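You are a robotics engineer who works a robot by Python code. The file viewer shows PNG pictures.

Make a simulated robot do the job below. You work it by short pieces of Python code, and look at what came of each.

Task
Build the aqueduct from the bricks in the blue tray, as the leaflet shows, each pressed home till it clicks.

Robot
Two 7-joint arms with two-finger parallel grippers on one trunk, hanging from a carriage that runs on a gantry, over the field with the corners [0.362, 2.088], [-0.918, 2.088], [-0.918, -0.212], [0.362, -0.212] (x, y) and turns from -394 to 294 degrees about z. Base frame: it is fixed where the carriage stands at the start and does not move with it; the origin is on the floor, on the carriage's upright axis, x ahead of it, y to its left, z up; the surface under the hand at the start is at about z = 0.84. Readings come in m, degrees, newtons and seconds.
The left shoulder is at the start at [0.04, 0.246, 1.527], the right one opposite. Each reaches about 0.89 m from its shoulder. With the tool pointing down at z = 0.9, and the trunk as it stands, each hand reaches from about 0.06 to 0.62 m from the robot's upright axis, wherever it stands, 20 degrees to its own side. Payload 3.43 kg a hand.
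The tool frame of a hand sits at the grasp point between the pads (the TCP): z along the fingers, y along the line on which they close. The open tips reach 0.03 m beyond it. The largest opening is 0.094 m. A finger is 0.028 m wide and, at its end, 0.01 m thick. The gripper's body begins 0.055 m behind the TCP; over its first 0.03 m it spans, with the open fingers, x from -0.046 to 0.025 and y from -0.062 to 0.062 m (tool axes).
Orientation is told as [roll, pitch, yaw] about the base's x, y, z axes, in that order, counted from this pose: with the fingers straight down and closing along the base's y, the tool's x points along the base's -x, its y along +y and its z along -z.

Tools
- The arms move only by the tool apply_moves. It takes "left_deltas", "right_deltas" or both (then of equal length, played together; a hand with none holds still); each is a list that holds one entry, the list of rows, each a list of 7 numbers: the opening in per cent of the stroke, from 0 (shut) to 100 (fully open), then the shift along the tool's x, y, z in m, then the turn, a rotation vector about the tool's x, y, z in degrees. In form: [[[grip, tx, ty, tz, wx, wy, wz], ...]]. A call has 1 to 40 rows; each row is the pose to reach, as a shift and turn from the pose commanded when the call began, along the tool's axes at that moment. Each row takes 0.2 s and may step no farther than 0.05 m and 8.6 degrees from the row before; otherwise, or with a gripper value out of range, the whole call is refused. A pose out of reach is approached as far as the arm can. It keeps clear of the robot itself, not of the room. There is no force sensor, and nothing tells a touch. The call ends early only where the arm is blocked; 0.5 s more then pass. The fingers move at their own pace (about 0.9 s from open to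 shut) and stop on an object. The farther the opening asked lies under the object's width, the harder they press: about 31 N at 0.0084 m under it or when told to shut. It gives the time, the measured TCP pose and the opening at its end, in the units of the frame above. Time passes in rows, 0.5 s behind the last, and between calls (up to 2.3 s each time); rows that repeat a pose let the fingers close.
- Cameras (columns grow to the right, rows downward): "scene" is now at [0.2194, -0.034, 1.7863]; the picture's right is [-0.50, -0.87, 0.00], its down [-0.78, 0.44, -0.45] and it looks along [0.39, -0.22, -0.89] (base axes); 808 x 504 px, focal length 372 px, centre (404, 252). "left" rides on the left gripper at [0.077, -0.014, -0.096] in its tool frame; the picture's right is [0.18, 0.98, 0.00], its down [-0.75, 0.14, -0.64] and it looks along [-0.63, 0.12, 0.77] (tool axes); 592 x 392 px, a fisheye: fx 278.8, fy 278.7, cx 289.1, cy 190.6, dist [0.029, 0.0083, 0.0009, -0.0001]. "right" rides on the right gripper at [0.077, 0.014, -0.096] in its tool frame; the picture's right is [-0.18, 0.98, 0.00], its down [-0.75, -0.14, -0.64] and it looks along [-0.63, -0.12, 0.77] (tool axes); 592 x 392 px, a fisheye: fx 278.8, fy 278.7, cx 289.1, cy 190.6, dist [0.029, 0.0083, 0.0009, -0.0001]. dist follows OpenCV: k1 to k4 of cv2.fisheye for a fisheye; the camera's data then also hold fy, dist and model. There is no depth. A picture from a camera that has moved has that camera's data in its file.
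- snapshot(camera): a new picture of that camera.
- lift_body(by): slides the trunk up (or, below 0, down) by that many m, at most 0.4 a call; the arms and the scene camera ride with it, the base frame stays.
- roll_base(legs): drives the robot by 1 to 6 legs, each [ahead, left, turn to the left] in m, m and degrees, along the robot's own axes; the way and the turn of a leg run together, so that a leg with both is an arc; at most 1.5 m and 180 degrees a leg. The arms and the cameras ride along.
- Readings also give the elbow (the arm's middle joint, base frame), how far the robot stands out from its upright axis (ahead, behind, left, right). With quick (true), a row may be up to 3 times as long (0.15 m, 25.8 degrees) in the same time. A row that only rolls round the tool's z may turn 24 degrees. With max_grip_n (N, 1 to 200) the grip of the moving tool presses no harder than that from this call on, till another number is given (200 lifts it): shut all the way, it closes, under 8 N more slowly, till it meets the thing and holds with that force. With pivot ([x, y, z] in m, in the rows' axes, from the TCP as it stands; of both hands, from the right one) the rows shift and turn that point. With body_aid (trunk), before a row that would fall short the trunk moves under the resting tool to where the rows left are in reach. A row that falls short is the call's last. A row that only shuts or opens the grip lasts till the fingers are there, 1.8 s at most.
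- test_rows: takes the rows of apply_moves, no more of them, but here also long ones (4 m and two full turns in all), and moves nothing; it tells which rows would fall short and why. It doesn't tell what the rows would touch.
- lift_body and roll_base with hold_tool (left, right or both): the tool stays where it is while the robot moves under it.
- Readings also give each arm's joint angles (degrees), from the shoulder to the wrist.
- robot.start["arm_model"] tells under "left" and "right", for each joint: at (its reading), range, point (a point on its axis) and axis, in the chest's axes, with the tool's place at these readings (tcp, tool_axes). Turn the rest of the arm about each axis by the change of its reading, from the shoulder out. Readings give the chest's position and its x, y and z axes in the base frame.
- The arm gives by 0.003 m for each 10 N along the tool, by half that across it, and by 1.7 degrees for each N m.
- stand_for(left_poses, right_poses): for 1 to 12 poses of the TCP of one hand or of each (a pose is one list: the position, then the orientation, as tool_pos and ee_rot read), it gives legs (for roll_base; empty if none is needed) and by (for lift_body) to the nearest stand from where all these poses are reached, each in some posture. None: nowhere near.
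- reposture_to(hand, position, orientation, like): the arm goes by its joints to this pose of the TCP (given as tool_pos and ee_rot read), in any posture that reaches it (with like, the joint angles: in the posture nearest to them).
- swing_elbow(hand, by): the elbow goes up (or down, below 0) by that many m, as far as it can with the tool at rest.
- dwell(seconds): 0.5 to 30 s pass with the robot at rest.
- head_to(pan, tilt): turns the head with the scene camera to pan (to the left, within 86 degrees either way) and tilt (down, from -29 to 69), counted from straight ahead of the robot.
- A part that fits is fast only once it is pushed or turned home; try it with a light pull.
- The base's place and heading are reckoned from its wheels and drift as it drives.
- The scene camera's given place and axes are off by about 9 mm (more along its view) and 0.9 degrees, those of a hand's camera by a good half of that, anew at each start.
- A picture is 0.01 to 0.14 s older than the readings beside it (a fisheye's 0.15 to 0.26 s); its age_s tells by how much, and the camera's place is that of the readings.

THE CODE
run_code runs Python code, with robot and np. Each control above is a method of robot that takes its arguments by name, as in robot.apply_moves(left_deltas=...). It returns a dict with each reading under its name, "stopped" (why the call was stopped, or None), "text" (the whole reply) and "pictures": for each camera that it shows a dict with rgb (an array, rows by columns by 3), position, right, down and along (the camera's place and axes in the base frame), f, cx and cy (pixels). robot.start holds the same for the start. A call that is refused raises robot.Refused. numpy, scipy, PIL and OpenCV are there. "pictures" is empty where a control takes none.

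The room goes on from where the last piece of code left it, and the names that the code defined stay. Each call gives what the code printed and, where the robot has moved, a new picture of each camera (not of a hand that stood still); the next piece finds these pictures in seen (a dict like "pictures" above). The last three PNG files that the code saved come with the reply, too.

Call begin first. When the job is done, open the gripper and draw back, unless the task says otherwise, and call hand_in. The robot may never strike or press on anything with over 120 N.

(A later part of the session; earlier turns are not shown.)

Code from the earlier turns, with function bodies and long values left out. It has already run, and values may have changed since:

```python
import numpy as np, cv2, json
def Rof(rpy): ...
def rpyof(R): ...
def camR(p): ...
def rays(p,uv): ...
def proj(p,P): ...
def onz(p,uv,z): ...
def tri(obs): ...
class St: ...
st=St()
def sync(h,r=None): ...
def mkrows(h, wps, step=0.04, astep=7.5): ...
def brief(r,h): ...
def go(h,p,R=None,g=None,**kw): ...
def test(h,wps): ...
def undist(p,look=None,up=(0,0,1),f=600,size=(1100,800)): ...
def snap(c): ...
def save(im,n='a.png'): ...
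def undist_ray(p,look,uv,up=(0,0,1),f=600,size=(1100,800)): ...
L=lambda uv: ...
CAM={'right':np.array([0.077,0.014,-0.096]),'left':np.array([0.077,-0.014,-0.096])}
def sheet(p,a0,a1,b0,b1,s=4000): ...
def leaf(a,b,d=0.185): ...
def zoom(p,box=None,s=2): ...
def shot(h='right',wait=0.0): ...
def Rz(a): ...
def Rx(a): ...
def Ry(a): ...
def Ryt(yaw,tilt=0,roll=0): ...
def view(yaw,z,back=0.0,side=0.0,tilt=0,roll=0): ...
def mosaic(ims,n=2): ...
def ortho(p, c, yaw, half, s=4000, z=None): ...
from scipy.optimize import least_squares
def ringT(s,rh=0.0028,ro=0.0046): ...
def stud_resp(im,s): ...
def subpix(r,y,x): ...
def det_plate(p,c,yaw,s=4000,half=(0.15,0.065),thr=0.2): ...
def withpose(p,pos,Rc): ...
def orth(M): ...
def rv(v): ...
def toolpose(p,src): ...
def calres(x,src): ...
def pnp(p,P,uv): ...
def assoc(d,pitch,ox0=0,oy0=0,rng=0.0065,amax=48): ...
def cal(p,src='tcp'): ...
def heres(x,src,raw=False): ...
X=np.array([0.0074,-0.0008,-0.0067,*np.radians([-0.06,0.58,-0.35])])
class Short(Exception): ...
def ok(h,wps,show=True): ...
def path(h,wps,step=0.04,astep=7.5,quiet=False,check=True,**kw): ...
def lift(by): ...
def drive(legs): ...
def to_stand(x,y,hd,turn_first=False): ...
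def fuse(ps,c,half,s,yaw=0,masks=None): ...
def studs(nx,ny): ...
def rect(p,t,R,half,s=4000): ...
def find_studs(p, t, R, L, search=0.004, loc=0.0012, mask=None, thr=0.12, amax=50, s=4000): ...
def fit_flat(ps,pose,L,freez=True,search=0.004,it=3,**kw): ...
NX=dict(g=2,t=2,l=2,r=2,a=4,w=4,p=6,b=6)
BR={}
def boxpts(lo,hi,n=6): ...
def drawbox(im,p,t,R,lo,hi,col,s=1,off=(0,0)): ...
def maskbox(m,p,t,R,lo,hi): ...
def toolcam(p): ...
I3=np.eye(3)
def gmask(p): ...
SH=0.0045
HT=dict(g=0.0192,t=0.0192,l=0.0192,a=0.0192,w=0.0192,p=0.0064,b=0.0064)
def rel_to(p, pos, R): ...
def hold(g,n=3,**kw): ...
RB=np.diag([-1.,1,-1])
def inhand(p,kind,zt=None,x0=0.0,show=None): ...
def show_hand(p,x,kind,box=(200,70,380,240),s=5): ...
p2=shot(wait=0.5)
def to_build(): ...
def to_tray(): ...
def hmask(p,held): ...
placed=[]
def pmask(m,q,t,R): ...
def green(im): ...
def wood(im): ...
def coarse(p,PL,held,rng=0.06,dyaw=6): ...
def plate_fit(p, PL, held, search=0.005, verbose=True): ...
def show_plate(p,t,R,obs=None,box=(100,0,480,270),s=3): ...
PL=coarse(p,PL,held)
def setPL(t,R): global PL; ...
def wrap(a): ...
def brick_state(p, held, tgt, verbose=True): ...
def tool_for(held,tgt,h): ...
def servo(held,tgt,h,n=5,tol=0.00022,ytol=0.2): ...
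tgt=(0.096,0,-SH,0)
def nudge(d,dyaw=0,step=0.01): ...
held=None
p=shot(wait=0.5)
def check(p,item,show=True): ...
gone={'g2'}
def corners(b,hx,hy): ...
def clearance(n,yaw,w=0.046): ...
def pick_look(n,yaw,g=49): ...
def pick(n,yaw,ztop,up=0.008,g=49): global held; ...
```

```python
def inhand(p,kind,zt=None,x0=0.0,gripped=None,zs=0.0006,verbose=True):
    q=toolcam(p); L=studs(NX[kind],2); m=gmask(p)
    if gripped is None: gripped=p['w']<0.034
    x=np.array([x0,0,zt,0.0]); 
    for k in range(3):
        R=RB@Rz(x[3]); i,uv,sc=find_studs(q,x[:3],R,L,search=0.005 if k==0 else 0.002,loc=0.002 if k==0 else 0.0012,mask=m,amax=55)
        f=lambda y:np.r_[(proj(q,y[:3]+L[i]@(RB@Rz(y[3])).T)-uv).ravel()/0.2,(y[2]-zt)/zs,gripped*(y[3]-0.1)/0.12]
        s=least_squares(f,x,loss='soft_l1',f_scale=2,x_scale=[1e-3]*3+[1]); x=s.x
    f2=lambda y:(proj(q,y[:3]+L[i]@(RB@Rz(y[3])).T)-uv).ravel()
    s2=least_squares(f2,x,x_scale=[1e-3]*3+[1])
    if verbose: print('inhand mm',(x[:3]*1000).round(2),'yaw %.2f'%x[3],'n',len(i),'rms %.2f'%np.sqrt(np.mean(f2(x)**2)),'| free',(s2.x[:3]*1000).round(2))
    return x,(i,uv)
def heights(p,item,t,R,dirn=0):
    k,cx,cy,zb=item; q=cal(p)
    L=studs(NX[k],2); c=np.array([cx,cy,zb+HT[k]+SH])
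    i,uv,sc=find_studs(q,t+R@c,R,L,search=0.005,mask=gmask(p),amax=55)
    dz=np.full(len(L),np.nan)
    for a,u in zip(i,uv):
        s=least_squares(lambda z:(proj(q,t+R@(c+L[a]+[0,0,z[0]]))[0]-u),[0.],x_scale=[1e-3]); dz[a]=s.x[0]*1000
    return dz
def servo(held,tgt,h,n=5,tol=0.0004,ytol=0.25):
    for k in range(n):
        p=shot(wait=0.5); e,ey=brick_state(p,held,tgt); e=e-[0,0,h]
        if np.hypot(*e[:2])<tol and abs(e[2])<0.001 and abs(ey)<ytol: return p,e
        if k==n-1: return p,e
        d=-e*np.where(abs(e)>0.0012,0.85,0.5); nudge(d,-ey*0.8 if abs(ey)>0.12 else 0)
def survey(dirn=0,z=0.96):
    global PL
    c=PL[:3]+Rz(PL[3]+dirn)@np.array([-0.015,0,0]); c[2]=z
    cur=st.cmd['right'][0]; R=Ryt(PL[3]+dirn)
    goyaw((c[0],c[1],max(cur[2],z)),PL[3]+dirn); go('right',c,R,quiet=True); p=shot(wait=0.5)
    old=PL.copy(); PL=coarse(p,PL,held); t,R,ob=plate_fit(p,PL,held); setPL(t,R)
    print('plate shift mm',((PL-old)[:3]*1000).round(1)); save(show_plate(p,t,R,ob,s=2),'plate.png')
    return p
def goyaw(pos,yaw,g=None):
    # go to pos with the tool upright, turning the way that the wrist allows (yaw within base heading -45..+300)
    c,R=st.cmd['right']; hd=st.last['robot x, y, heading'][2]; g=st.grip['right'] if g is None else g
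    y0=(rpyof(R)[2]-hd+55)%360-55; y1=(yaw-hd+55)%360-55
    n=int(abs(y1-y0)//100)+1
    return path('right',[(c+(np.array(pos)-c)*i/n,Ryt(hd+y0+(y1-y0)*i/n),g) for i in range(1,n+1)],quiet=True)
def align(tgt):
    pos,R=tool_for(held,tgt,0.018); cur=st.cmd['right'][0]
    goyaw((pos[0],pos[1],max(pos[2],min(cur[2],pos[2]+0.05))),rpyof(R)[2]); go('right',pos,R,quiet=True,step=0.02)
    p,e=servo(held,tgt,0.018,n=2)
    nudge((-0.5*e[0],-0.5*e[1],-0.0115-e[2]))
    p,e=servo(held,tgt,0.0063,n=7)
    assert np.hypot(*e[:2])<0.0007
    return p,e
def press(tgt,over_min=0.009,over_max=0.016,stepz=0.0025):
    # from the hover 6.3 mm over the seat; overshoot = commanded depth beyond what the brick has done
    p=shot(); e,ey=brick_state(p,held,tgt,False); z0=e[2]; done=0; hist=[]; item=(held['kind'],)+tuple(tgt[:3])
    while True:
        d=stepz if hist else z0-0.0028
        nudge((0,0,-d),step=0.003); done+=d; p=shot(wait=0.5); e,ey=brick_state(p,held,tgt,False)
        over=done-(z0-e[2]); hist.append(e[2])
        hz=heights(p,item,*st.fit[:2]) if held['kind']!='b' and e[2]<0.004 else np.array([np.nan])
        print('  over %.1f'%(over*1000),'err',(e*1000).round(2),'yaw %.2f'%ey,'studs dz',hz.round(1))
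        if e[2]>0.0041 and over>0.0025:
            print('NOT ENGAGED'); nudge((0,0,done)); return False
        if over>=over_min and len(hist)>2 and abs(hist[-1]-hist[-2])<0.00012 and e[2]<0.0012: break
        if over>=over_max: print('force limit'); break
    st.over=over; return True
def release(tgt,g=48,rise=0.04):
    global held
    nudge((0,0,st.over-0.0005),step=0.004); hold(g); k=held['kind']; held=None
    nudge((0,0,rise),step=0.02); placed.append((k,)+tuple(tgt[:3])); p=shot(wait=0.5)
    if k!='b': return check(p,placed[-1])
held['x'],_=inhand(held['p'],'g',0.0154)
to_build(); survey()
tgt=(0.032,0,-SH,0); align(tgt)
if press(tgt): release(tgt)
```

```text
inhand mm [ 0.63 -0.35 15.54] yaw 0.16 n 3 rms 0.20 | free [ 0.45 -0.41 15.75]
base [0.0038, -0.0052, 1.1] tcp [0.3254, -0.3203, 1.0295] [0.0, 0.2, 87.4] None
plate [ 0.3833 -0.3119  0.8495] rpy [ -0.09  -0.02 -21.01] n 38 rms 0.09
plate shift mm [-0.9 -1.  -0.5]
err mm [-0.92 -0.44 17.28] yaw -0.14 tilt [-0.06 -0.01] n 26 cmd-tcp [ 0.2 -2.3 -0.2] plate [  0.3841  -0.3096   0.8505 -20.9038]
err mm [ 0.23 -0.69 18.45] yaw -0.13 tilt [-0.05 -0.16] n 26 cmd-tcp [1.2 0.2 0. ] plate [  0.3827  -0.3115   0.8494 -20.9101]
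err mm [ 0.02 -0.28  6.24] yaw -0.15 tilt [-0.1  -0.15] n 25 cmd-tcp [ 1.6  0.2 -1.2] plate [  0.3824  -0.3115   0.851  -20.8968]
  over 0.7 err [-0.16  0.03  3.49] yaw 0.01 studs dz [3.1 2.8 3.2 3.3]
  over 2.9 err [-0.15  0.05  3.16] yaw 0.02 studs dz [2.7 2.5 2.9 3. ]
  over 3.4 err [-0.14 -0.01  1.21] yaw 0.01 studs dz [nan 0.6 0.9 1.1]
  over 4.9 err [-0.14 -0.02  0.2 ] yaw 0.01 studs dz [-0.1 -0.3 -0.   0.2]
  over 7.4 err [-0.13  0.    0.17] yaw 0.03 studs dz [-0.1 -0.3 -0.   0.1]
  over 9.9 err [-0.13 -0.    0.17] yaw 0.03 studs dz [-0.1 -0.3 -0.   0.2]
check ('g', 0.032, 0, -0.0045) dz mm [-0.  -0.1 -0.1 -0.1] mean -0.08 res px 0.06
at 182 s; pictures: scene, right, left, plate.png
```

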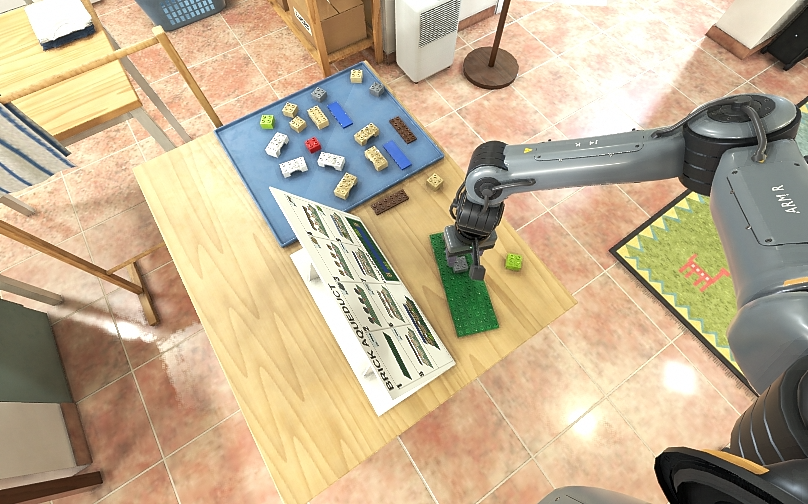

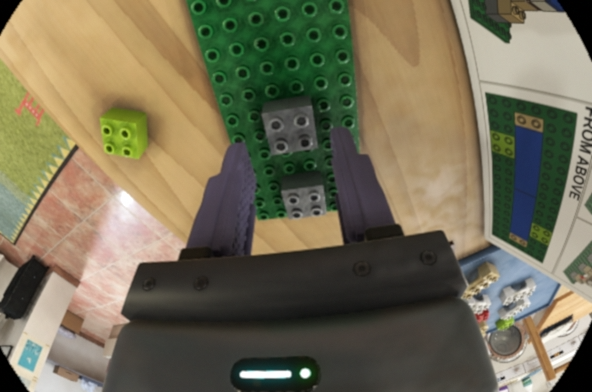

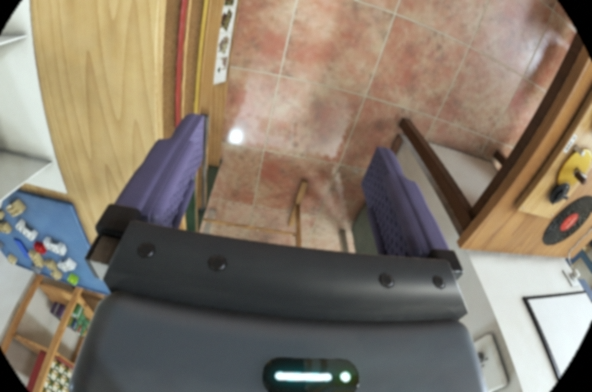

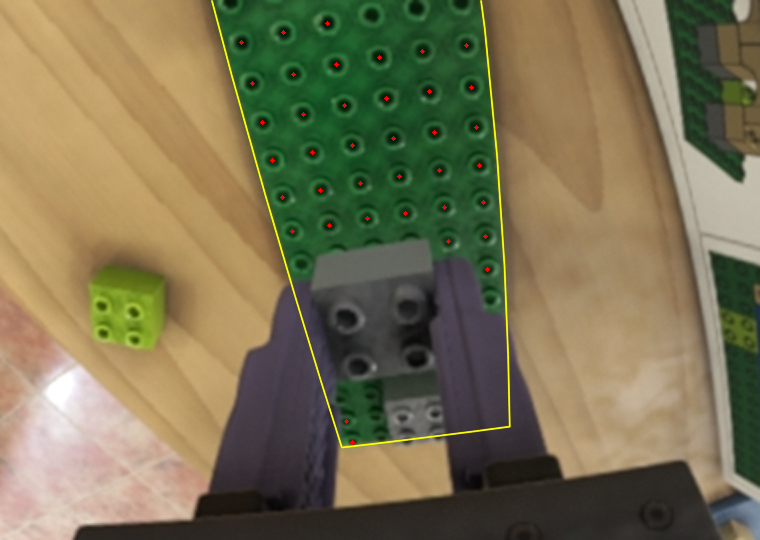

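```python
def survey(dirn=0,z=1.0,back=0.07):
    global PL
    c=PL[:3]+Rz(PL[3]+dirn)@np.array([-back,0,0]); c[2]=z
    cur=st.cmd['right'][0]; R=Ryt(PL[3]+dirn)
    goyaw((c[0],c[1],max(cur[2],z)),PL[3]+dirn); go('right',c,R,quiet=True); p=shot(wait=0.5)
    old=PL.copy(); PL=coarse(p,PL,held); t,R,ob=plate_fit(p,PL,held); setPL(t,R)
    print('plate shift mm',((PL-old)[:3]*1000).round(1)); save(show_plate(p,t,R,ob,s=2),'plate.png')
    assert np.hypot(*(PL-old)[:2])<0.008, 'plate moved'
    return p
def pick_look(n,yaw,g=49):
    b=BR[n]; k=n[0]
    goyaw((b[0],b[1],0.99),yaw,g); go('right',(b[0],b[1],b[2]+0.06),quiet=True)
    p=shot(wait=0.5)
    y,cnt,e=fit_flat([cal(p)],b,studs(NX[k],2),mask=gmask(p),search=0.007,amax=50)
    print('look',n,y,cnt,round(e,2),'shift',np.round((y-b)[:3]*1000,1))
    assert cnt>=min(NX[k]*2,10)-0 and e<0.35
    return p,y
def to_tray():
    c=st.cmd['right'][0]
    if c[2]<1.03: go('right',(c[0],c[1],1.03),quiet=True)
    goyaw((0.42,-0.42,1.05),60)
    to_stand(0.35,-0.18,52)
to_tray(); pick('g4',203,0.8679)
to_build(); survey(180)
tgt=(-0.032,0,-SH,180); align(tgt)
if press(tgt): release(tgt)
```

```text
base [0.3496, -0.181, 51.4] tcp [0.9374, -0.1208, 1.0506] [0.0, -0.1, 110.3] None
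look g4 [ 1.0675 -0.3039  0.8679 23.1417] 4 0.06 shift [0.9 0.3 0.8]
zt by reading 13.2
inhand mm [-0.25 -0.04 14.46] yaw 0.18 n 4 rms 0.14 | free [-0.91 -0.15 15.4 ]
inhand mm [-0.28 -0.43 14.65] yaw 0.15 n 3 rms 0.19 | free [-0.95 -0.51 15.53]
width 0.0303 0.0303
base [0.0038, 0.0009, 0.8] tcp [0.3551, -0.6385, 1.032] [-0.1, -0.2, 152.1] None
plate [ 0.3848 -0.3118  0.8511] rpy [  0.15   0.18 -20.92] n 43 rms 0.12
plate shift mm [1.  0.2 1.9]
err mm [ 1.14  0.51 18.83] yaw 0.10 tilt [ 0.03 -0.33] n 23 cmd-tcp [-1.2  0.6 -0.2] plate [  0.3847  -0.3123   0.8505 -20.9576]
err mm [ 1.19  0.39 17.91] yaw 0.07 tilt [-0.02 -0.31] n 23 cmd-tcp [-1.1  0.9  0.9] plate [  0.384   -0.3125   0.8499 -20.9242]
err mm [ 0.34 -0.71  6.52] yaw 0.10 tilt [ 0.01 -0.25] n 21 cmd-tcp [-1.2  0.2  0.1] plate [  0.3845  -0.3111   0.8507 -20.949 ]
err mm [ 0.36 -0.71  6.53] yaw 0.10 tilt [-0.01 -0.25] n 21 cmd-tcp [-1.2  0.6 -0. ] plate [  0.3845  -0.3111   0.8507 -20.9506]
err mm [-0.62 -0.42  6.43] yaw 0.06 tilt [-0.05 -0.23] n 21 cmd-tcp [0.4 1.9 0.7] plate [  0.3837  -0.3126   0.8499 -20.9133]
err mm [-0.41  0.56  6.32] yaw 0.06 tilt [-0.05 -0.27] n 20 cmd-tcp [ 0.7  0.2 -0.2] plate [  0.3832  -0.3116   0.8509 -20.9161]
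err mm [ 0.02 -0.13  6.3 ] yaw 0.09 tilt [-0.05 -0.27] n 21 cmd-tcp [0.  0.3 1.4] plate [  0.3838  -0.3113   0.8493 -20.9451]
  over 2.6 err [ 0.01 -0.11  5.36] yaw 0.12 studs dz [nan]
NOT ENGAGED
at 219 s; pictures: scene, right, hand.png, plate.png
```

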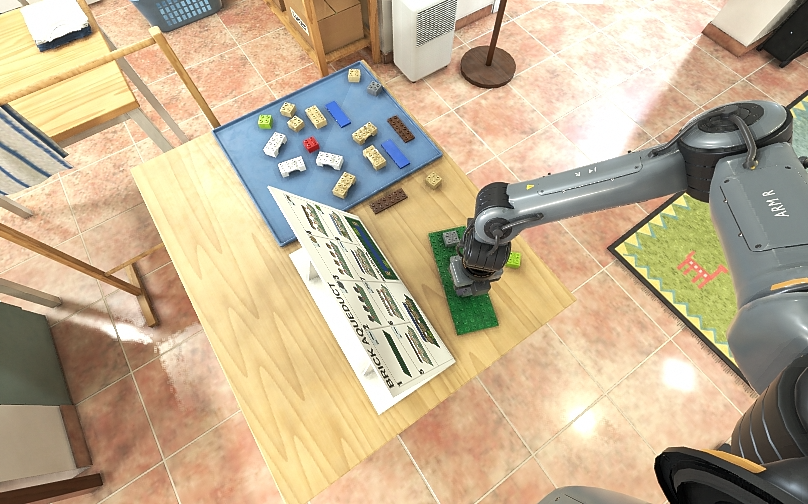

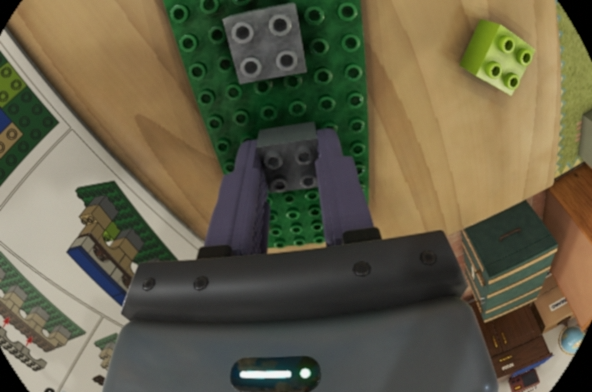

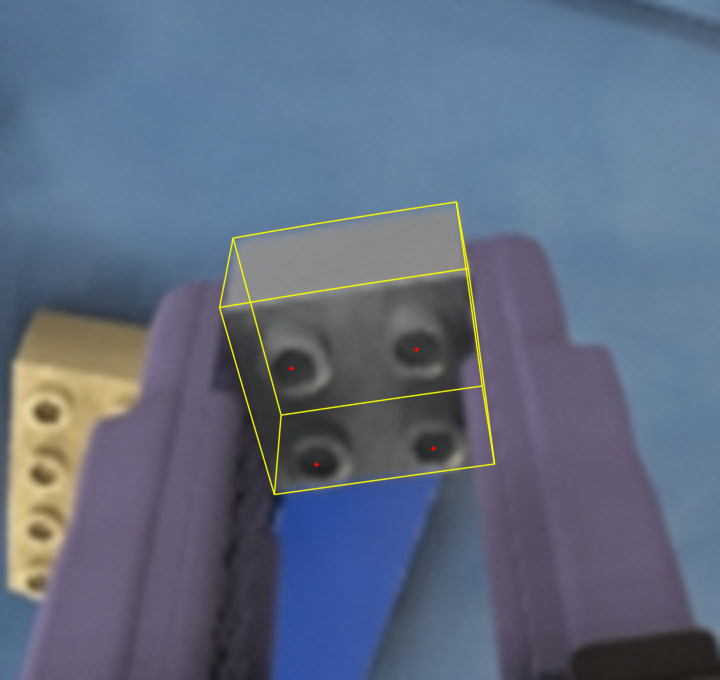

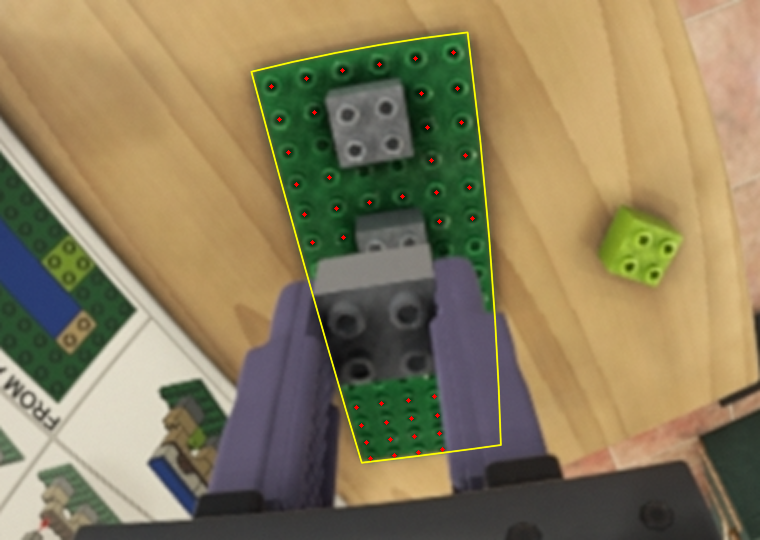

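```python
CP=CAM['right']+X[:3]
def along_ray(x,dz):
    x=x.copy(); d=x[:3]-CP; x[:3]+=d*dz/d[2]; return x
inhand.__defaults__=(None,0.0,None,0.002,True)
held['x']=along_ray(held['x'],0.00086); print(held['x'])
p,e=servo(held,tgt,0.006,n=7,tol=0.0003)
if press(tgt): release(tgt)
```

```text
[-0.0009 -0.0005  0.0155  0.1478]
err mm [-0.53  0.04  5.48] yaw 0.06 tilt [-0.03 -0.24] n 21 cmd-tcp [-0.7  0.6  1.6] plate [  0.3845  -0.3117   0.849  -20.9094]
err mm [-0.62  0.07  5.43] yaw 0.07 tilt [-0.05 -0.28] n 21 cmd-tcp [-0.3  0.5  1.8] plate [  0.3844  -0.3117   0.8491 -20.9272]
err mm [-0.55  0.03  6.5 ] yaw 0.09 tilt [-0.04 -0.29] n 22 cmd-tcp [ 1.  -0.3 -0.4] plate [  0.3833  -0.311    0.8505 -20.9395]
err mm [-0.6   0.04  6.48] yaw 0.09 tilt [-0.02 -0.26] n 22 cmd-tcp [ 1.3 -0.4 -0.6] plate [  0.3833  -0.311    0.8506 -20.9446]
err mm [0.56 0.82 5.39] yaw 0.13 tilt [ 0.02 -0.19] n 20 cmd-tcp [-1.3  0.7  1. ] plate [  0.3848  -0.3126   0.8497 -20.9856]
err mm [ 0.26 -0.26  5.44] yaw 0.10 tilt [ 0.05 -0.28] n 20 cmd-tcp [0.2 0.  1.3] plate [  0.3836  -0.3113   0.8497 -20.9559]
err mm [ 0.34 -0.24  6.38] yaw 0.11 tilt [ 0.02 -0.28] n 21 cmd-tcp [0.1 0.1 0.3] plate [  0.3835  -0.3112   0.8501 -20.968 ]
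  over 1.0 err [0.17 0.2  3.81] yaw 0.10 studs dz [3.4 3.7 3.1 nan]
  over 3.0 err [0.19 0.26 3.33] yaw 0.08 studs dz [2.9 3.1 2.5 nan]
  over 3.8 err [0.21 0.18 1.64] yaw 0.10 studs dz [1.2 1.4 0.8 nan]
  over 5.0 err [0.18 0.22 0.3 ] yaw 0.10 studs dz [-0.1  0.1 -0.4  nan]
  over 7.5 err [0.21 0.3  0.28] yaw 0.05 studs dz [-0.1  0.1 -0.4  nan]
  over 10.0 err [0.21 0.3  0.28] yaw 0.05 studs dz [-0.1  0.1 -0.4  nan]
check ('g', -0.032, 0, -0.0045) dz mm [-0.1 -0.1 -0.3 -0.3] mean -0.19 res px 0.27
at 234 s; pictures: scene, right
```

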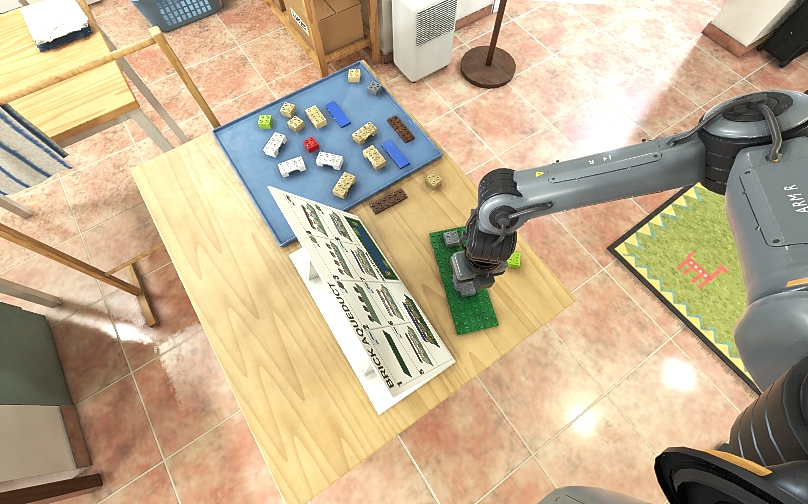

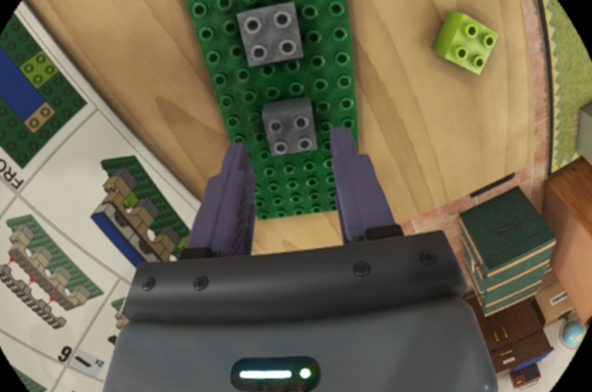

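```python
def inhand(p,kind,zt=None,x0=0.0,gripped=None,zs=0.002,verbose=True):
    q=toolcam(p); L=studs(NX[kind],2); m=gmask(p)
    if gripped is None: gripped=p['w']<0.034
    x=np.array([x0,0,zt,0.0]); 
    for k in range(3):
        R=RB@Rz(x[3]); i,uv,sc=find_studs(q,x[:3],R,L,search=0.005 if k==0 else 0.002,loc=0.002 if k==0 else 0.0012,mask=m,amax=55)
        f=lambda y:np.r_[(proj(q,y[:3]+L[i]@(RB@Rz(y[3])).T)-uv).ravel()/0.2,(y[2]-zt)/zs,gripped*(y[3]-0.1)/0.12]
        s=least_squares(f,x,loss='soft_l1',f_scale=2,x_scale=[1e-3]*3+[1]); x=s.x
    f2=lambda y:(proj(q,y[:3]+L[i]@(RB@Rz(y[3])).T)-uv).ravel()
    if verbose: print('inhand mm',(x[:3]*1000).round(2),'yaw %.2f'%x[3],'n',len(i),'rms %.2f'%np.sqrt(np.mean(f2(x)**2)))
    if gripped: x[1]=0.3*x[1]+0.7*-0.00032
    return x,(i,uv)
to_tray(); p,y=pick_look('g3',116,44)
go('right',(0.993,-0.455,0.93),Ryt(180),quiet=True); pb=shot(wait=0.5)
go('right',(0.993,-0.36,0.93),Ryt(180),quiet=True); pc_=shot(wait=0.5)
save(np.vstack([np.hstack([rect(cal(q),(0.99,-0.47,z),I3,(0.04,0.035),5000)[0] for q in(p,pb,pc_)]) for z in(0.8445,0.853)]))
```

```text
base [0.3495, -0.1841, 51.7] tcp [0.9393, -0.1208, 1.0482] [-0.1, -0.1, 111.0] None
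look g3 [ 0.9925 -0.4553  0.867  26.0989] 4 0.07 shift [-0.2  0.1 -0.2]
at 252 s; pictures: scene, right, left, a.png
```

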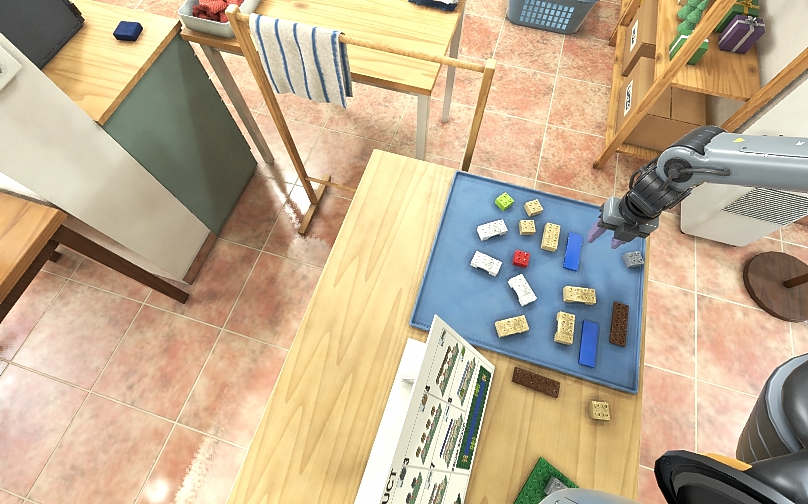

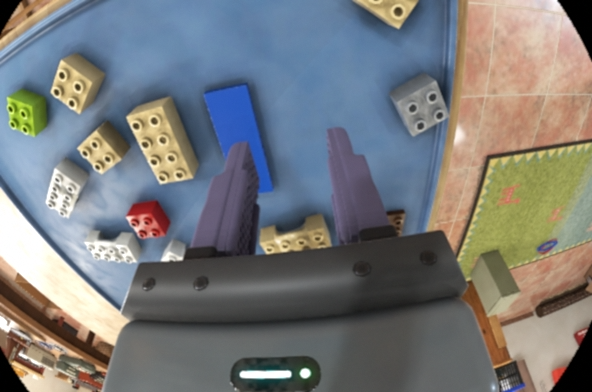

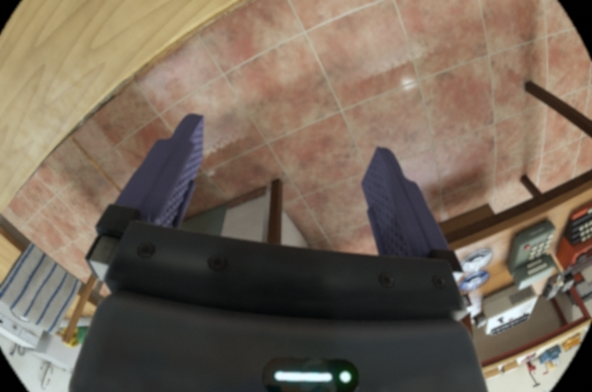

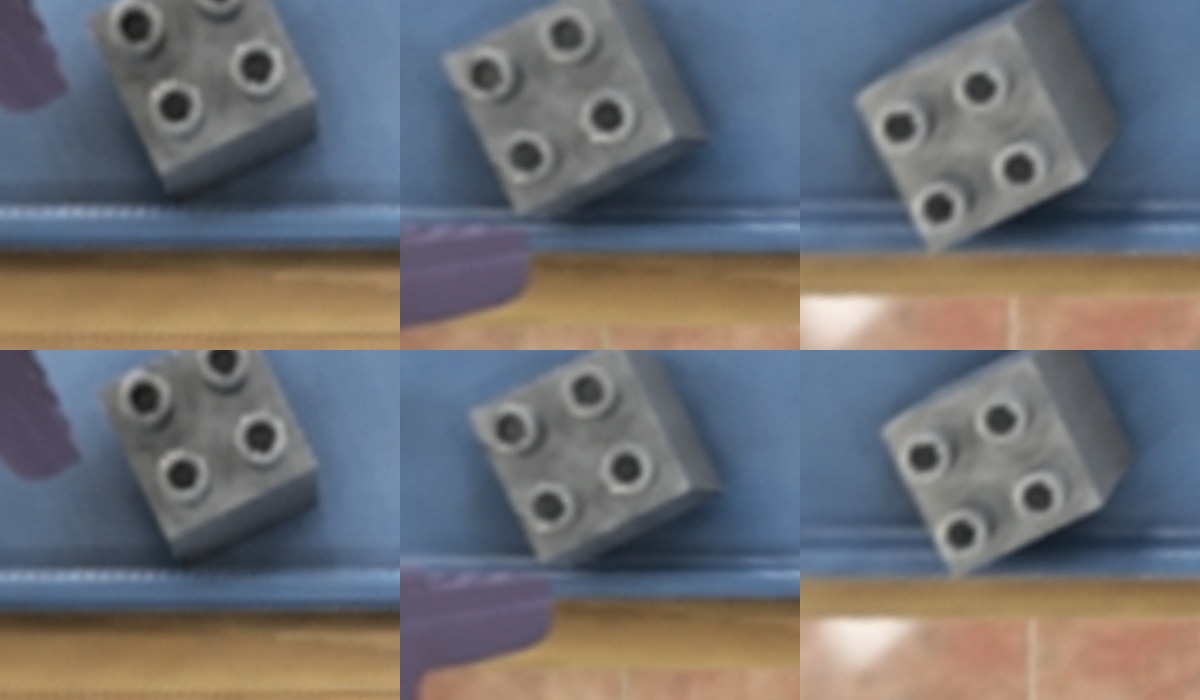

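```python
def place(tgt,tries=3,**kw):
    align(tgt)
    for k in range(tries):
        if press(tgt,**kw): return True
        # use the contact height to refine the depth in hand, then align again
        dz=st.contact-SH
        if 0.0002<abs(dz)<0.002: held['x']=along_ray(held['x'],dz); print('in-hand now',held['x'])
        servo(held,tgt,0.0062,n=7,tol=0.0003)
    raise Short('not engaged')
def press(tgt,over_min=0.009,over_max=0.016,stepz=0.0025):
    p=shot(); e,ey=brick_state(p,held,tgt,False); z0=e[2]; done=0; hist=[]; item=(held['kind'],)+tuple(tgt[:3])
    while True:
        d=stepz if hist else z0-0.0028
        nudge((0,0,-d),step=0.003); done+=d; p=shot(wait=0.5); e,ey=brick_state(p,held,tgt,False)
        over=done-(z0-e[2]); hist.append(e[2])
        hz=heights(p,item,*st.fit[:2]) if held['kind']!='b' and e[2]<0.0042 else np.array([np.nan])
        print('  over %.1f'%(over*1000),'err',(e*1000).round(2),'yaw %.2f'%ey,'studs dz',hz.round(1))
        if e[2]>0.0042 and over>0.0025:
            print('NOT ENGAGED'); st.contact=e[2]; nudge((0,0,done)); return False
        if over>=over_min and len(hist)>2 and abs(hist[-1]-hist[-2])<0.00012 and e[2]<0.0012: break
        if over>=over_max: print('force limit'); break
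    st.over=over; st.pp=p; return True
pick('g3',116,0.8679,up=0.009,g=45)
to_build(); survey(180)
tgt=(-0.096,0,-SH,180); place(tgt); release(tgt)
```

```text
look g3 [ 0.9916 -0.4555  0.8663 25.8948] 4 0.05 shift [-1.2 -0.2 -0.9]
zt by reading 17.3
inhand mm [ 0.28 -1.68 17.99] yaw -0.10 n 4 rms 0.08
inhand mm [-0.07 -0.57 18.24] yaw -0.15 n 4 rms 0.16
inhand mm [-0.06 -0.31 18.23] yaw 0.07 n 4 rms 0.15
width 0.0303 0.0303
base [0.0102, -0.0027, 0.2] tcp [0.1948, -0.6734, 1.0327] [0.0, 0.1, 64.0] None
plate [ 0.3832 -0.3132  0.8502] rpy [  0.32   0.04 -21.45] n 46 rms 0.15
plate shift mm [-0.3 -1.  -0.2]
err mm [-0.22 -1.22 19.28] yaw -0.05 tilt [ 0.01 -0.39] n 18 cmd-tcp [-0.8  0.  -1.3] plate [  0.3847  -0.3119   0.8505 -21.3798]
err mm [ 0.   -0.2  18.26] yaw -0.04 tilt [-0.03 -0.42] n 18 cmd-tcp [-1.   0.4 -1.2] plate [  0.3848  -0.3122   0.8504 -21.3897]
err mm [-0.01 -0.13  5.65] yaw -0.05 tilt [-0.01 -0.36] n 17 cmd-tcp [-0.3 -0.3 -0.3] plate [  0.384   -0.3115   0.8503 -21.3828]
  over 1.4 err [0.31 0.8  4.17] yaw -0.04 studs dz [3.7 4.1 3.2 nan]
  over 3.8 err [0.32 0.82 4.13] yaw -0.05 studs dz [3.7 4.1 3.3 nan]
  over 6.3 err [0.31 0.8  4.13] yaw -0.03 studs dz [3.7 4.1 3.2 3.4]
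  over 8.7 err [0.33 0.88 3.99] yaw 0.04 studs dz [3.8 4.  3.2 3.4]
  over 11.1 err [0.31 0.97 3.85] yaw 0.06 studs dz [3.8 4.1 3.2 3.2]
  over 11.4 err [0.63 0.99 1.75] yaw 0.02 studs dz [3.8 nan 3.4 nan]
  over 11.5 err [ 0.88  0.99 -0.74] yaw 0.03 studs dz [3.8 4.2 3.2 nan]
  over 12.9 err [ 1.02  0.94 -1.83] yaw 0.06 studs dz [3.6 4.  3.2 nan]
  over 15.3 err [ 1.05  0.97 -1.86] yaw 0.07 studs dz [3.8 nan 3.1 nan]
check ('g', -0.096, 0, -0.0045) dz mm [3.1 3.1 3.  3. ] mean 3.06 res px 0.22
at 289 s; pictures: scene, right, left, hand.png, plate.png
```

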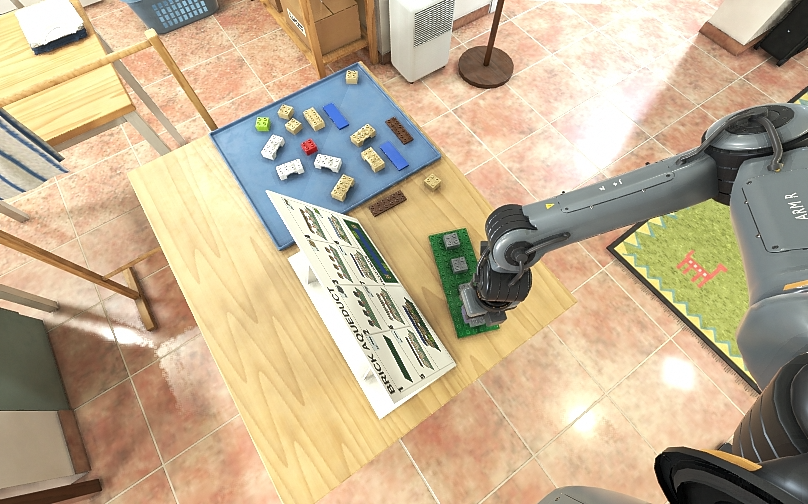

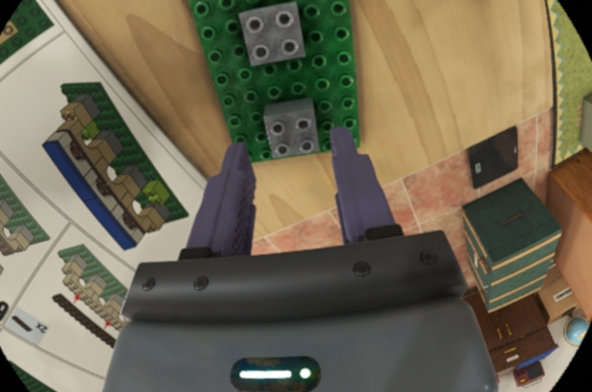

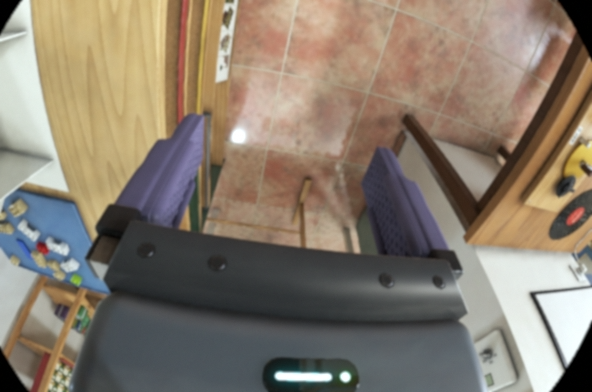

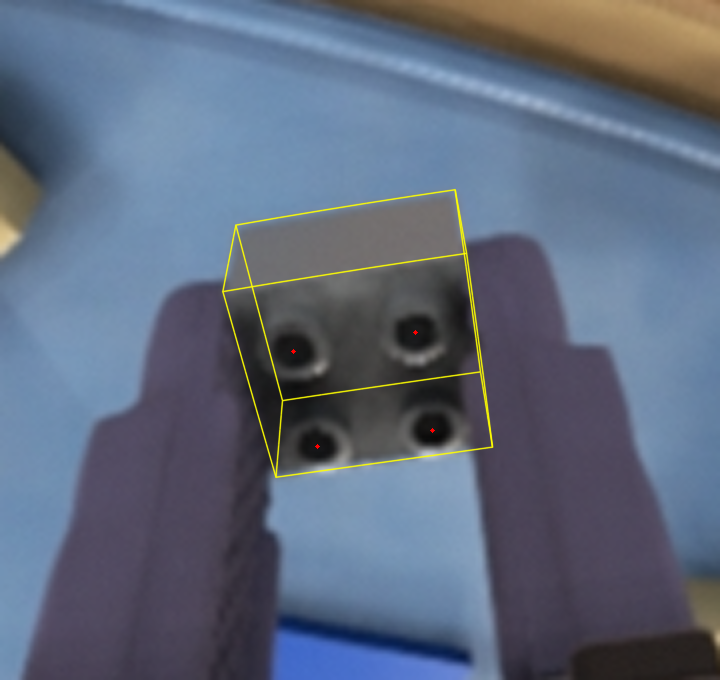

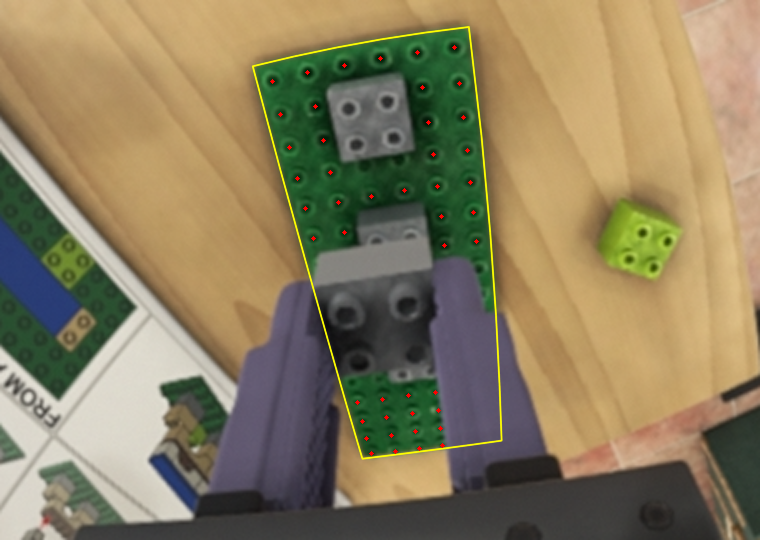

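```python
def tip_state(p):
    t,R,ob=plate_fit(p,PL,None,verbose=False); setPL(t,R); st.fit=(t,R,ob)
    tt,Rt=toolpose(p,'tcp'); return R.T@(tt+Rt@[0,0,0.03]-t)
def tap(cx,cy,ztop,dirn,over=0.012,stepz=0.003,rise=0.012,close=True):
    # press with the shut fingertips on a face whose seated height is ztop (plate frame)
    want=np.array([cx,cy,ztop+0.009]); R=Ryt(PL[3]+dirn)
    pos=PL[:3]+Rz(PL[3])@(want+[0,0,0.03])
    if st.grip['right']!=0: hold(0)
    cur=st.cmd['right'][0]
    path('right',[((pos[0],pos[1],max(cur[2],pos[2])),R,0),(pos,R,0,0.015)],quiet=True)
    for k in range(3):
        e=tip_state(shot(wait=0.5))-want
        if np.hypot(*e[:2])<0.001: break
        nudge((-0.8*e[0],-0.8*e[1],0))
    z0=e[2]+0.009; done=0; out=[]
    d=z0-0.001
    while True:
        nudge((0,0,-d),step=0.003); done+=d; e=tip_state(shot(wait=0.5))-[cx,cy,ztop]; ov=done-(z0-e[2]); out.append((round(ov*1000,1),round(e[2]*1000,2)))
        if ov>=over-0.0005 or done>z0+over+0.002: break
        d=min(stepz,over-ov)
    print('tap',(cx,cy),'xy',(e[:2]*1000).round(1),'(over,z):',[(float(a),float(b)) for a,b in out])
    nudge((0,0,ov+rise),step=0.006)
    return e[2]
def look_check(items,dirn,h=0.035,g=60):
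    k,cx,cy,zb=items[0]
    pos=PL[:3]+Rz(PL[3])@np.array([cx,cy,zb+HT[k]+SH+h+0.015])
    cur=st.cmd['right'][0]
    if cur[2]<pos[2]: go('right',(cur[0],cur[1],pos[2]),quiet=True)
    go('right',pos,Ryt(PL[3]+dirn),g=g,quiet=True); hold(g,2); p=shot(wait=0.5)
    return [check(p,it) for it in items]
it=placed[-1]
tap(it[1],it[2],it[3]+HT['g']+SH,180,over=0.010)
look_check([it,placed[-2]],180)
```

```text
tap (-0.096, 0) xy [-0.7 -0.3] (over,z): [(2.5, 3.5), (3.5, 1.48), (5.7, 0.7), (8.7, 0.69), (10.0, 0.68)]
check ('g', -0.096, 0, -0.0045) dz mm [-0.2 -0.1 -0.3 -0.3] mean -0.23 res px 0.3
check ('g', -0.032, 0, -0.0045) dz mm [ 0.   0.  -0.5 -0. ] mean -0.11 res px 0.14
at 302 s; pictures: scene, right
```

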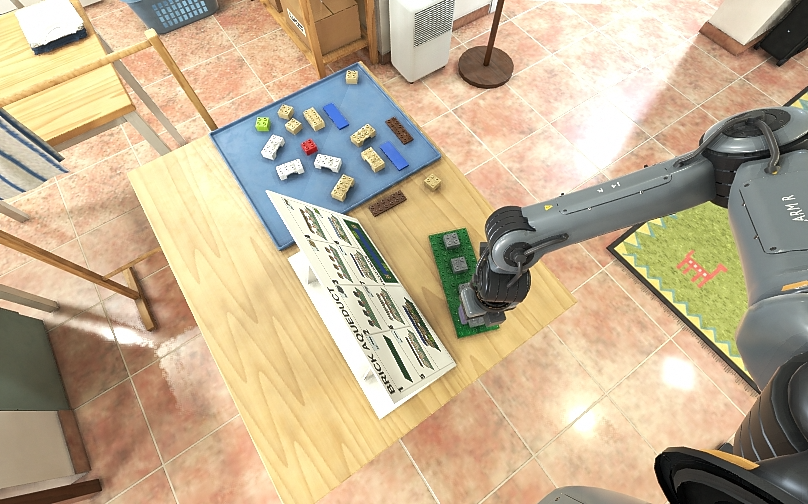

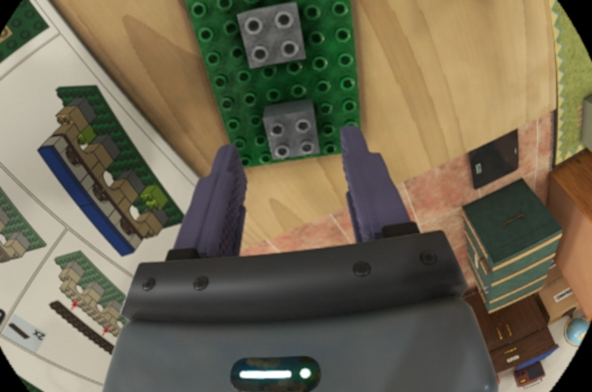

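```python
def press(tgt,over_min=0.009,over_max=0.0102,stepz=0.0025):
    p=shot(); e,ey=brick_state(p,held,tgt,False); z0=e[2]; done=0; item=(held['kind'],)+tuple(tgt[:3])
    def step(d,lat=(0,0),dy=0):
        nonlocal done
        nudge((lat[0],lat[1],-d),dy,step=0.003); done+=d; p=shot(wait=0.5); e,ey=brick_state(p,held,tgt,False)
        over=done-(z0-e[2])
        hz=heights(p,item,*st.fit[:2]) if held['kind']!='b' and e[2]<0.0040 else np.array([np.nan])
        print('  over %.1f'%(over*1000),'err',(e*1000).round(2),'yaw %.2f'%ey,'dz',hz.round(1) if len(hz)<=4 else (np.nanmean(hz[:4]).round(1),np.nanmean(hz[-4:]).round(1)))
        return p,e,ey,over
    p,e,ey,over=step(z0-0.0036); eng=False
    for k in range(9):
        lat=np.hypot(*e[:2])
        if e[2]<0.0039 and lat<0.0006: eng=True; break
        if lat>0.00035 or abs(ey)>0.3: p,e,ey,over=step(0,-0.7*e[:2],-0.7*ey if abs(ey)>0.3 else 0)
        elif over<0.0018: p,e,ey,over=step(0.001)
        else: break
    if not eng:
        print('NOT ENGAGED'); st.contact=e[2] if np.hypot(*e[:2])<0.0004 else SH; nudge((0,0,done)); return False
    hist=[e[2]]
    for k in range(12):
        p,e,ey,over=step(min(stepz,over_max-over+0.0002)); hist.append(e[2])
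        if over>=over_min and abs(hist[-1]-hist[-2])<0.00012 and e[2]<0.0012: break
        if over>=over_max-0.0002: print('force limit'); break
        if e[2]<-0.001: print('slipping'); break
    st.over=over; st.pp=p; return True
ZG=-SH; ZT=ZG+0.0192; ZA=ZT+0.0192; ZP=ZA+0.0192; ZW=ZP+0.0064; ZB=ZW+0.0192
to_tray(); pick('t4',142,0.8679,up=0.007,g=47)
to_build(); survey(0)
tgt=(0.096,0,ZT,0); place(tgt); release(tgt)
```

```text
base [0.3509, -0.1824, 52.3] tcp [0.931, -0.1097, 1.049] [0.4, -0.1, 112.2] None
look t4 [ 1.0712 -0.4334  0.8675 52.0945] 4 0.03 shift [-0.4 -0.2  0.1]
zt by reading 14.7
inhand mm [-0.3  -0.65 15.57] yaw 0.28 n 4 rms 0.09
inhand mm [-0.8  -0.44 16.45] yaw 0.14 n 4 rms 0.28
width 0.0306 0.0306
base [0.0041, 0.0051, -1.1] tcp [0.2326, -0.7256, 1.0302] [0.0, 0.2, 89.1] None
plate [ 0.3839 -0.3124  0.8508] rpy [ -0.11  -0.14 -21.41] n 32 rms 0.15
plate shift mm [ 1.7 -0.2  0.9]
err mm [-0.27  2.84 18.12] yaw 0.15 tilt [ 0.08 -0.27] n 18 cmd-tcp [-0.  -2.3  1.3] plate [  0.3832  -0.3129   0.8494 -21.4106]
err mm [-0.   -0.41 18.29] yaw 0.14 tilt [ 0.09 -0.22] n 19 cmd-tcp [-0.2 -1.2  1. ] plate [  0.3835  -0.3131   0.8496 -21.4076]
err mm [-0.11 -0.51  6.54] yaw 0.18 tilt [ 0.12 -0.26] n 18 cmd-tcp [ 0.9 -1.8  0.9] plate [  0.3826  -0.3122   0.8498 -21.4455]
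err mm [-0.16 -0.6   6.58] yaw -0.36 tilt [ 0.07 -0.14] n 19 cmd-tcp [ 1.  -1.6  0.7] plate [  0.3826  -0.3123   0.8497 -21.3078]
err mm [0.21 0.83 6.48] yaw 0.18 tilt [ 0.1  -0.22] n 18 cmd-tcp [-0.7 -1.3  0.4] plate [  0.3836  -0.3134   0.8503 -21.4461]
err mm [-0.06 -0.08  6.5 ] yaw 0.16 tilt [ 0.04 -0.15] n 18 cmd-tcp [-0.2 -0.3 -0.9] plate [  0.3835  -0.314    0.8514 -21.4277]
  over 0.2 err [ 0.04 -0.19  3.76] yaw 0.17 dz [3.6 3.4 4.  4. ]
  over 1.7 err [ 0.4  -0.06  2.8 ] yaw 0.17 dz [3.2 3.  3.5 3.5]
  over 3.0 err [ 0.39 -0.07  1.56] yaw -0.23 dz [1.9 1.9 2.2 2.3]
  over 3.5 err [ 0.43 -0.04 -0.43] yaw -0.22 dz [-0.1 -0.2  0.3  0.4]
  over 5.7 err [ 0.45 -0.04 -0.66] yaw -0.20 dz [ nan -0.3  0.   0.4]
  over 8.2 err [ 0.46 -0.02 -0.67] yaw -0.21 dz [ nan -0.3  0.1  0.3]
  over 10.4 err [ 0.47 -0.03 -0.69] yaw -0.19 dz [ nan -0.3  0.1  0.4]
check ('t', 0.096, 0, 0.014699999999999998) dz mm [-0.   0.1  0.1  0.2] mean 0.11 res px 0.05
at 349 s; pictures: scene, right, hand.png, plate.png
```

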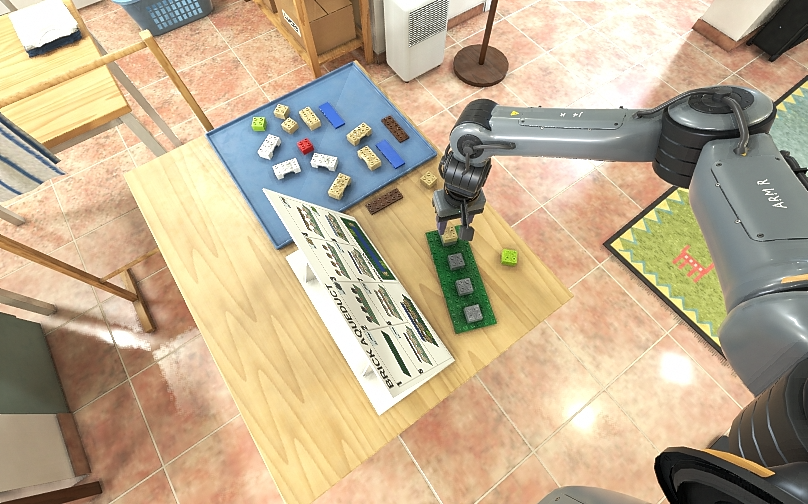

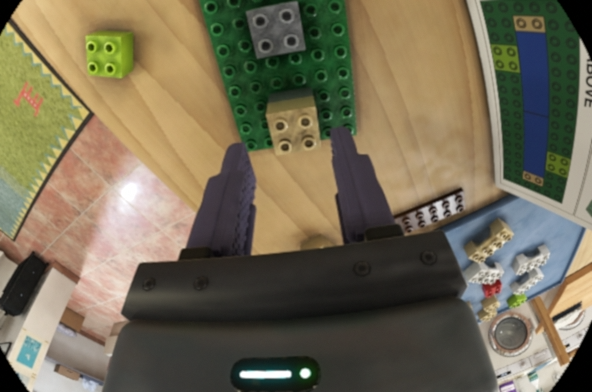

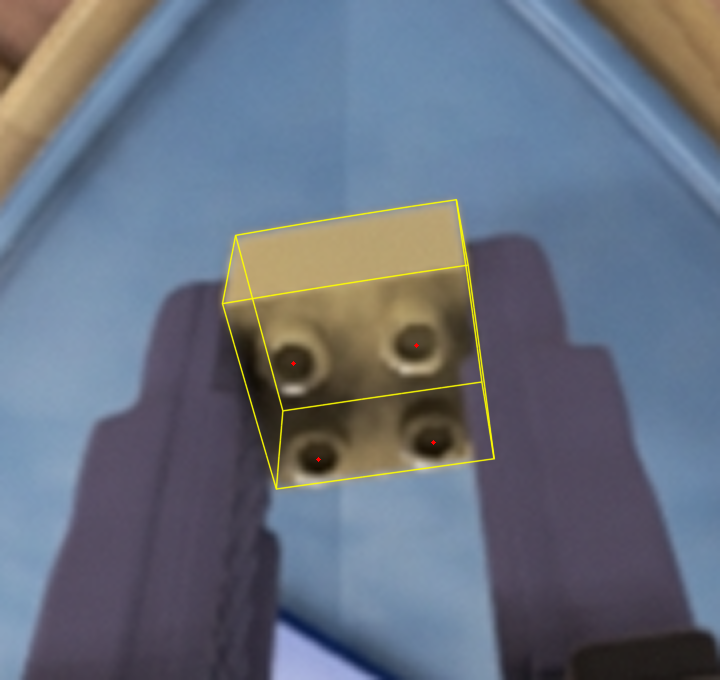

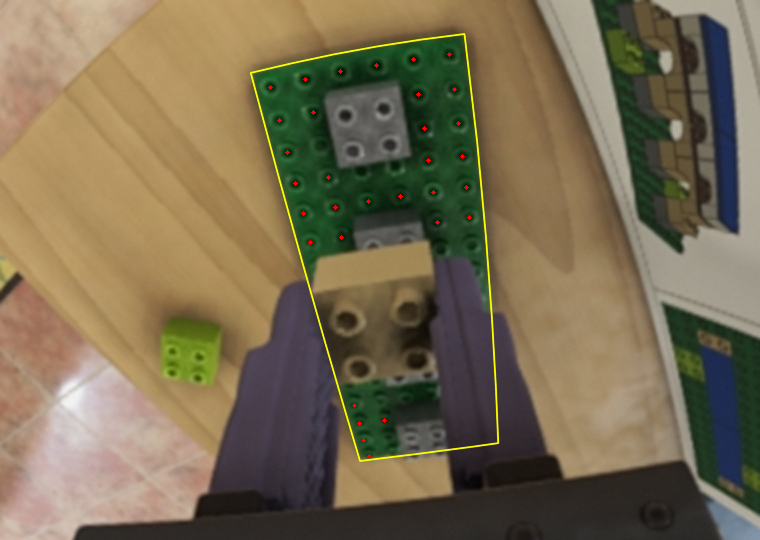

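```python
def pick(n,yaw,ztop,up=0.007,g=48):
    global held
    k=n[0]; p,y=pick_look(n,yaw,g)
    yw=yaw+((y[3]-yaw+45)%90-45); zb=ztop-SH-HT[k]
    tg=np.array([y[0],y[1],zb+up+0.03]); R=Ryt(yw)
    tt,_=toolpose(p,'tcp'); off=st.cmd['right'][0]-tt; off[2]=0
    path('right',[(tg+off+[0,0,0.02],R,g),(tg+off,R,g,0.01)],quiet=True); p0=shot(wait=0.5)
    zt=p0['tcp'][2]-ztop; print('zt by reading %.1f'%(zt*1000))
    x0,_=inhand(p0,k,zt)
    if abs(x0[1]+0.0003)>0.0012 or abs(x0[0])>0.003 or abs(x0[3])>0.8:
        c,R=st.cmd['right']; go('right',c+R@np.array([x0[0],x0[1]+0.0003,0]),Rz(x0[3])@R,quiet=True,check=False); p0=shot(wait=0.5); x0,_=inhand(p0,k,x0[2])
    hold(0); w=st.last['right_width']
    go('right',st.cmd['right'][0]+[0,0,0.05],step=0.015,quiet=True); p2=shot(wait=0.5); x2,_=inhand(p2,k,x0[2],x0[0],zs=0.00015)
    print('width',w,p2['w']); assert 0.028<p2['w']<0.033
    held=dict(kind=k,x=x2,p=p2); gone.add(n); save(show_hand(p2,x2,k,s=3),'hand.png')
to_tray(); pick('t3',216,0.8679)
to_build(); survey(0)
tgt=(0.032,0,ZT,0); place(tgt); release(tgt)
```

```text
base [0.3501, -0.1825, 53.7] tcp [0.9387, -0.0883, 1.0506] [0.2, -0.2, 114.3] None
look t3 [ 1.0618 -0.2077  0.8667 36.3304] 4 0.06 shift [ 0.9  0.9 -0.6]
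zt by reading 13.0
inhand mm [-1.18  0.61 15.25] yaw 0.33 n 4 rms 0.08
inhand mm [-1.02 -0.47 15.26] yaw 0.15 n 3 rms 0.16
width 0.0305 0.0305
base [0.0082, 0.0062, -0.2] tcp [0.4051, -0.583, 1.0316] [0.1, 0.2, 162.3] None
Traceback (most recent call last):
  File "code44", line 18, in <module>
    to_build(); survey(0)
                ~~~~~~^^^
  File "code38", line 6, in survey
    goyaw((c[0],c[1],max(cur[2],z)),PL[3]+dirn); go('right',c,R,quiet=True); p=shot(wait=0.5)
    ~~~~~^^^^^^^^^^^^^^^^^^^^^^^^^^^^^^^^^^^^^^
  File "code37", line 41, in goyaw
    return path('right',[(c+(np.array(pos)-c)*i/n,Ryt(hd+y0+(y1-y0)*i/n),g) for i in range(1,n+1)],quiet=True)
  File "code20", line 14, in path
    if 'every row is in reach' not in t['text']: raise Short('not moved: '+t['text'])
                                                 ^^^^^^^^^^^^^^^^^^^^^^^^^^^^^^^^^^^^
Short: not moved: right hand would fall short: row 26 (row 26: joint 3, 7 at its end (1 is at the shoulder); short by 0.001 m and 9.0 degrees; another posture of the arm reaches the last pose; with body_aid the robot looks for a place from which the rows are in reach)
at 373 s; pictures: scene, right, left, hand.png
```

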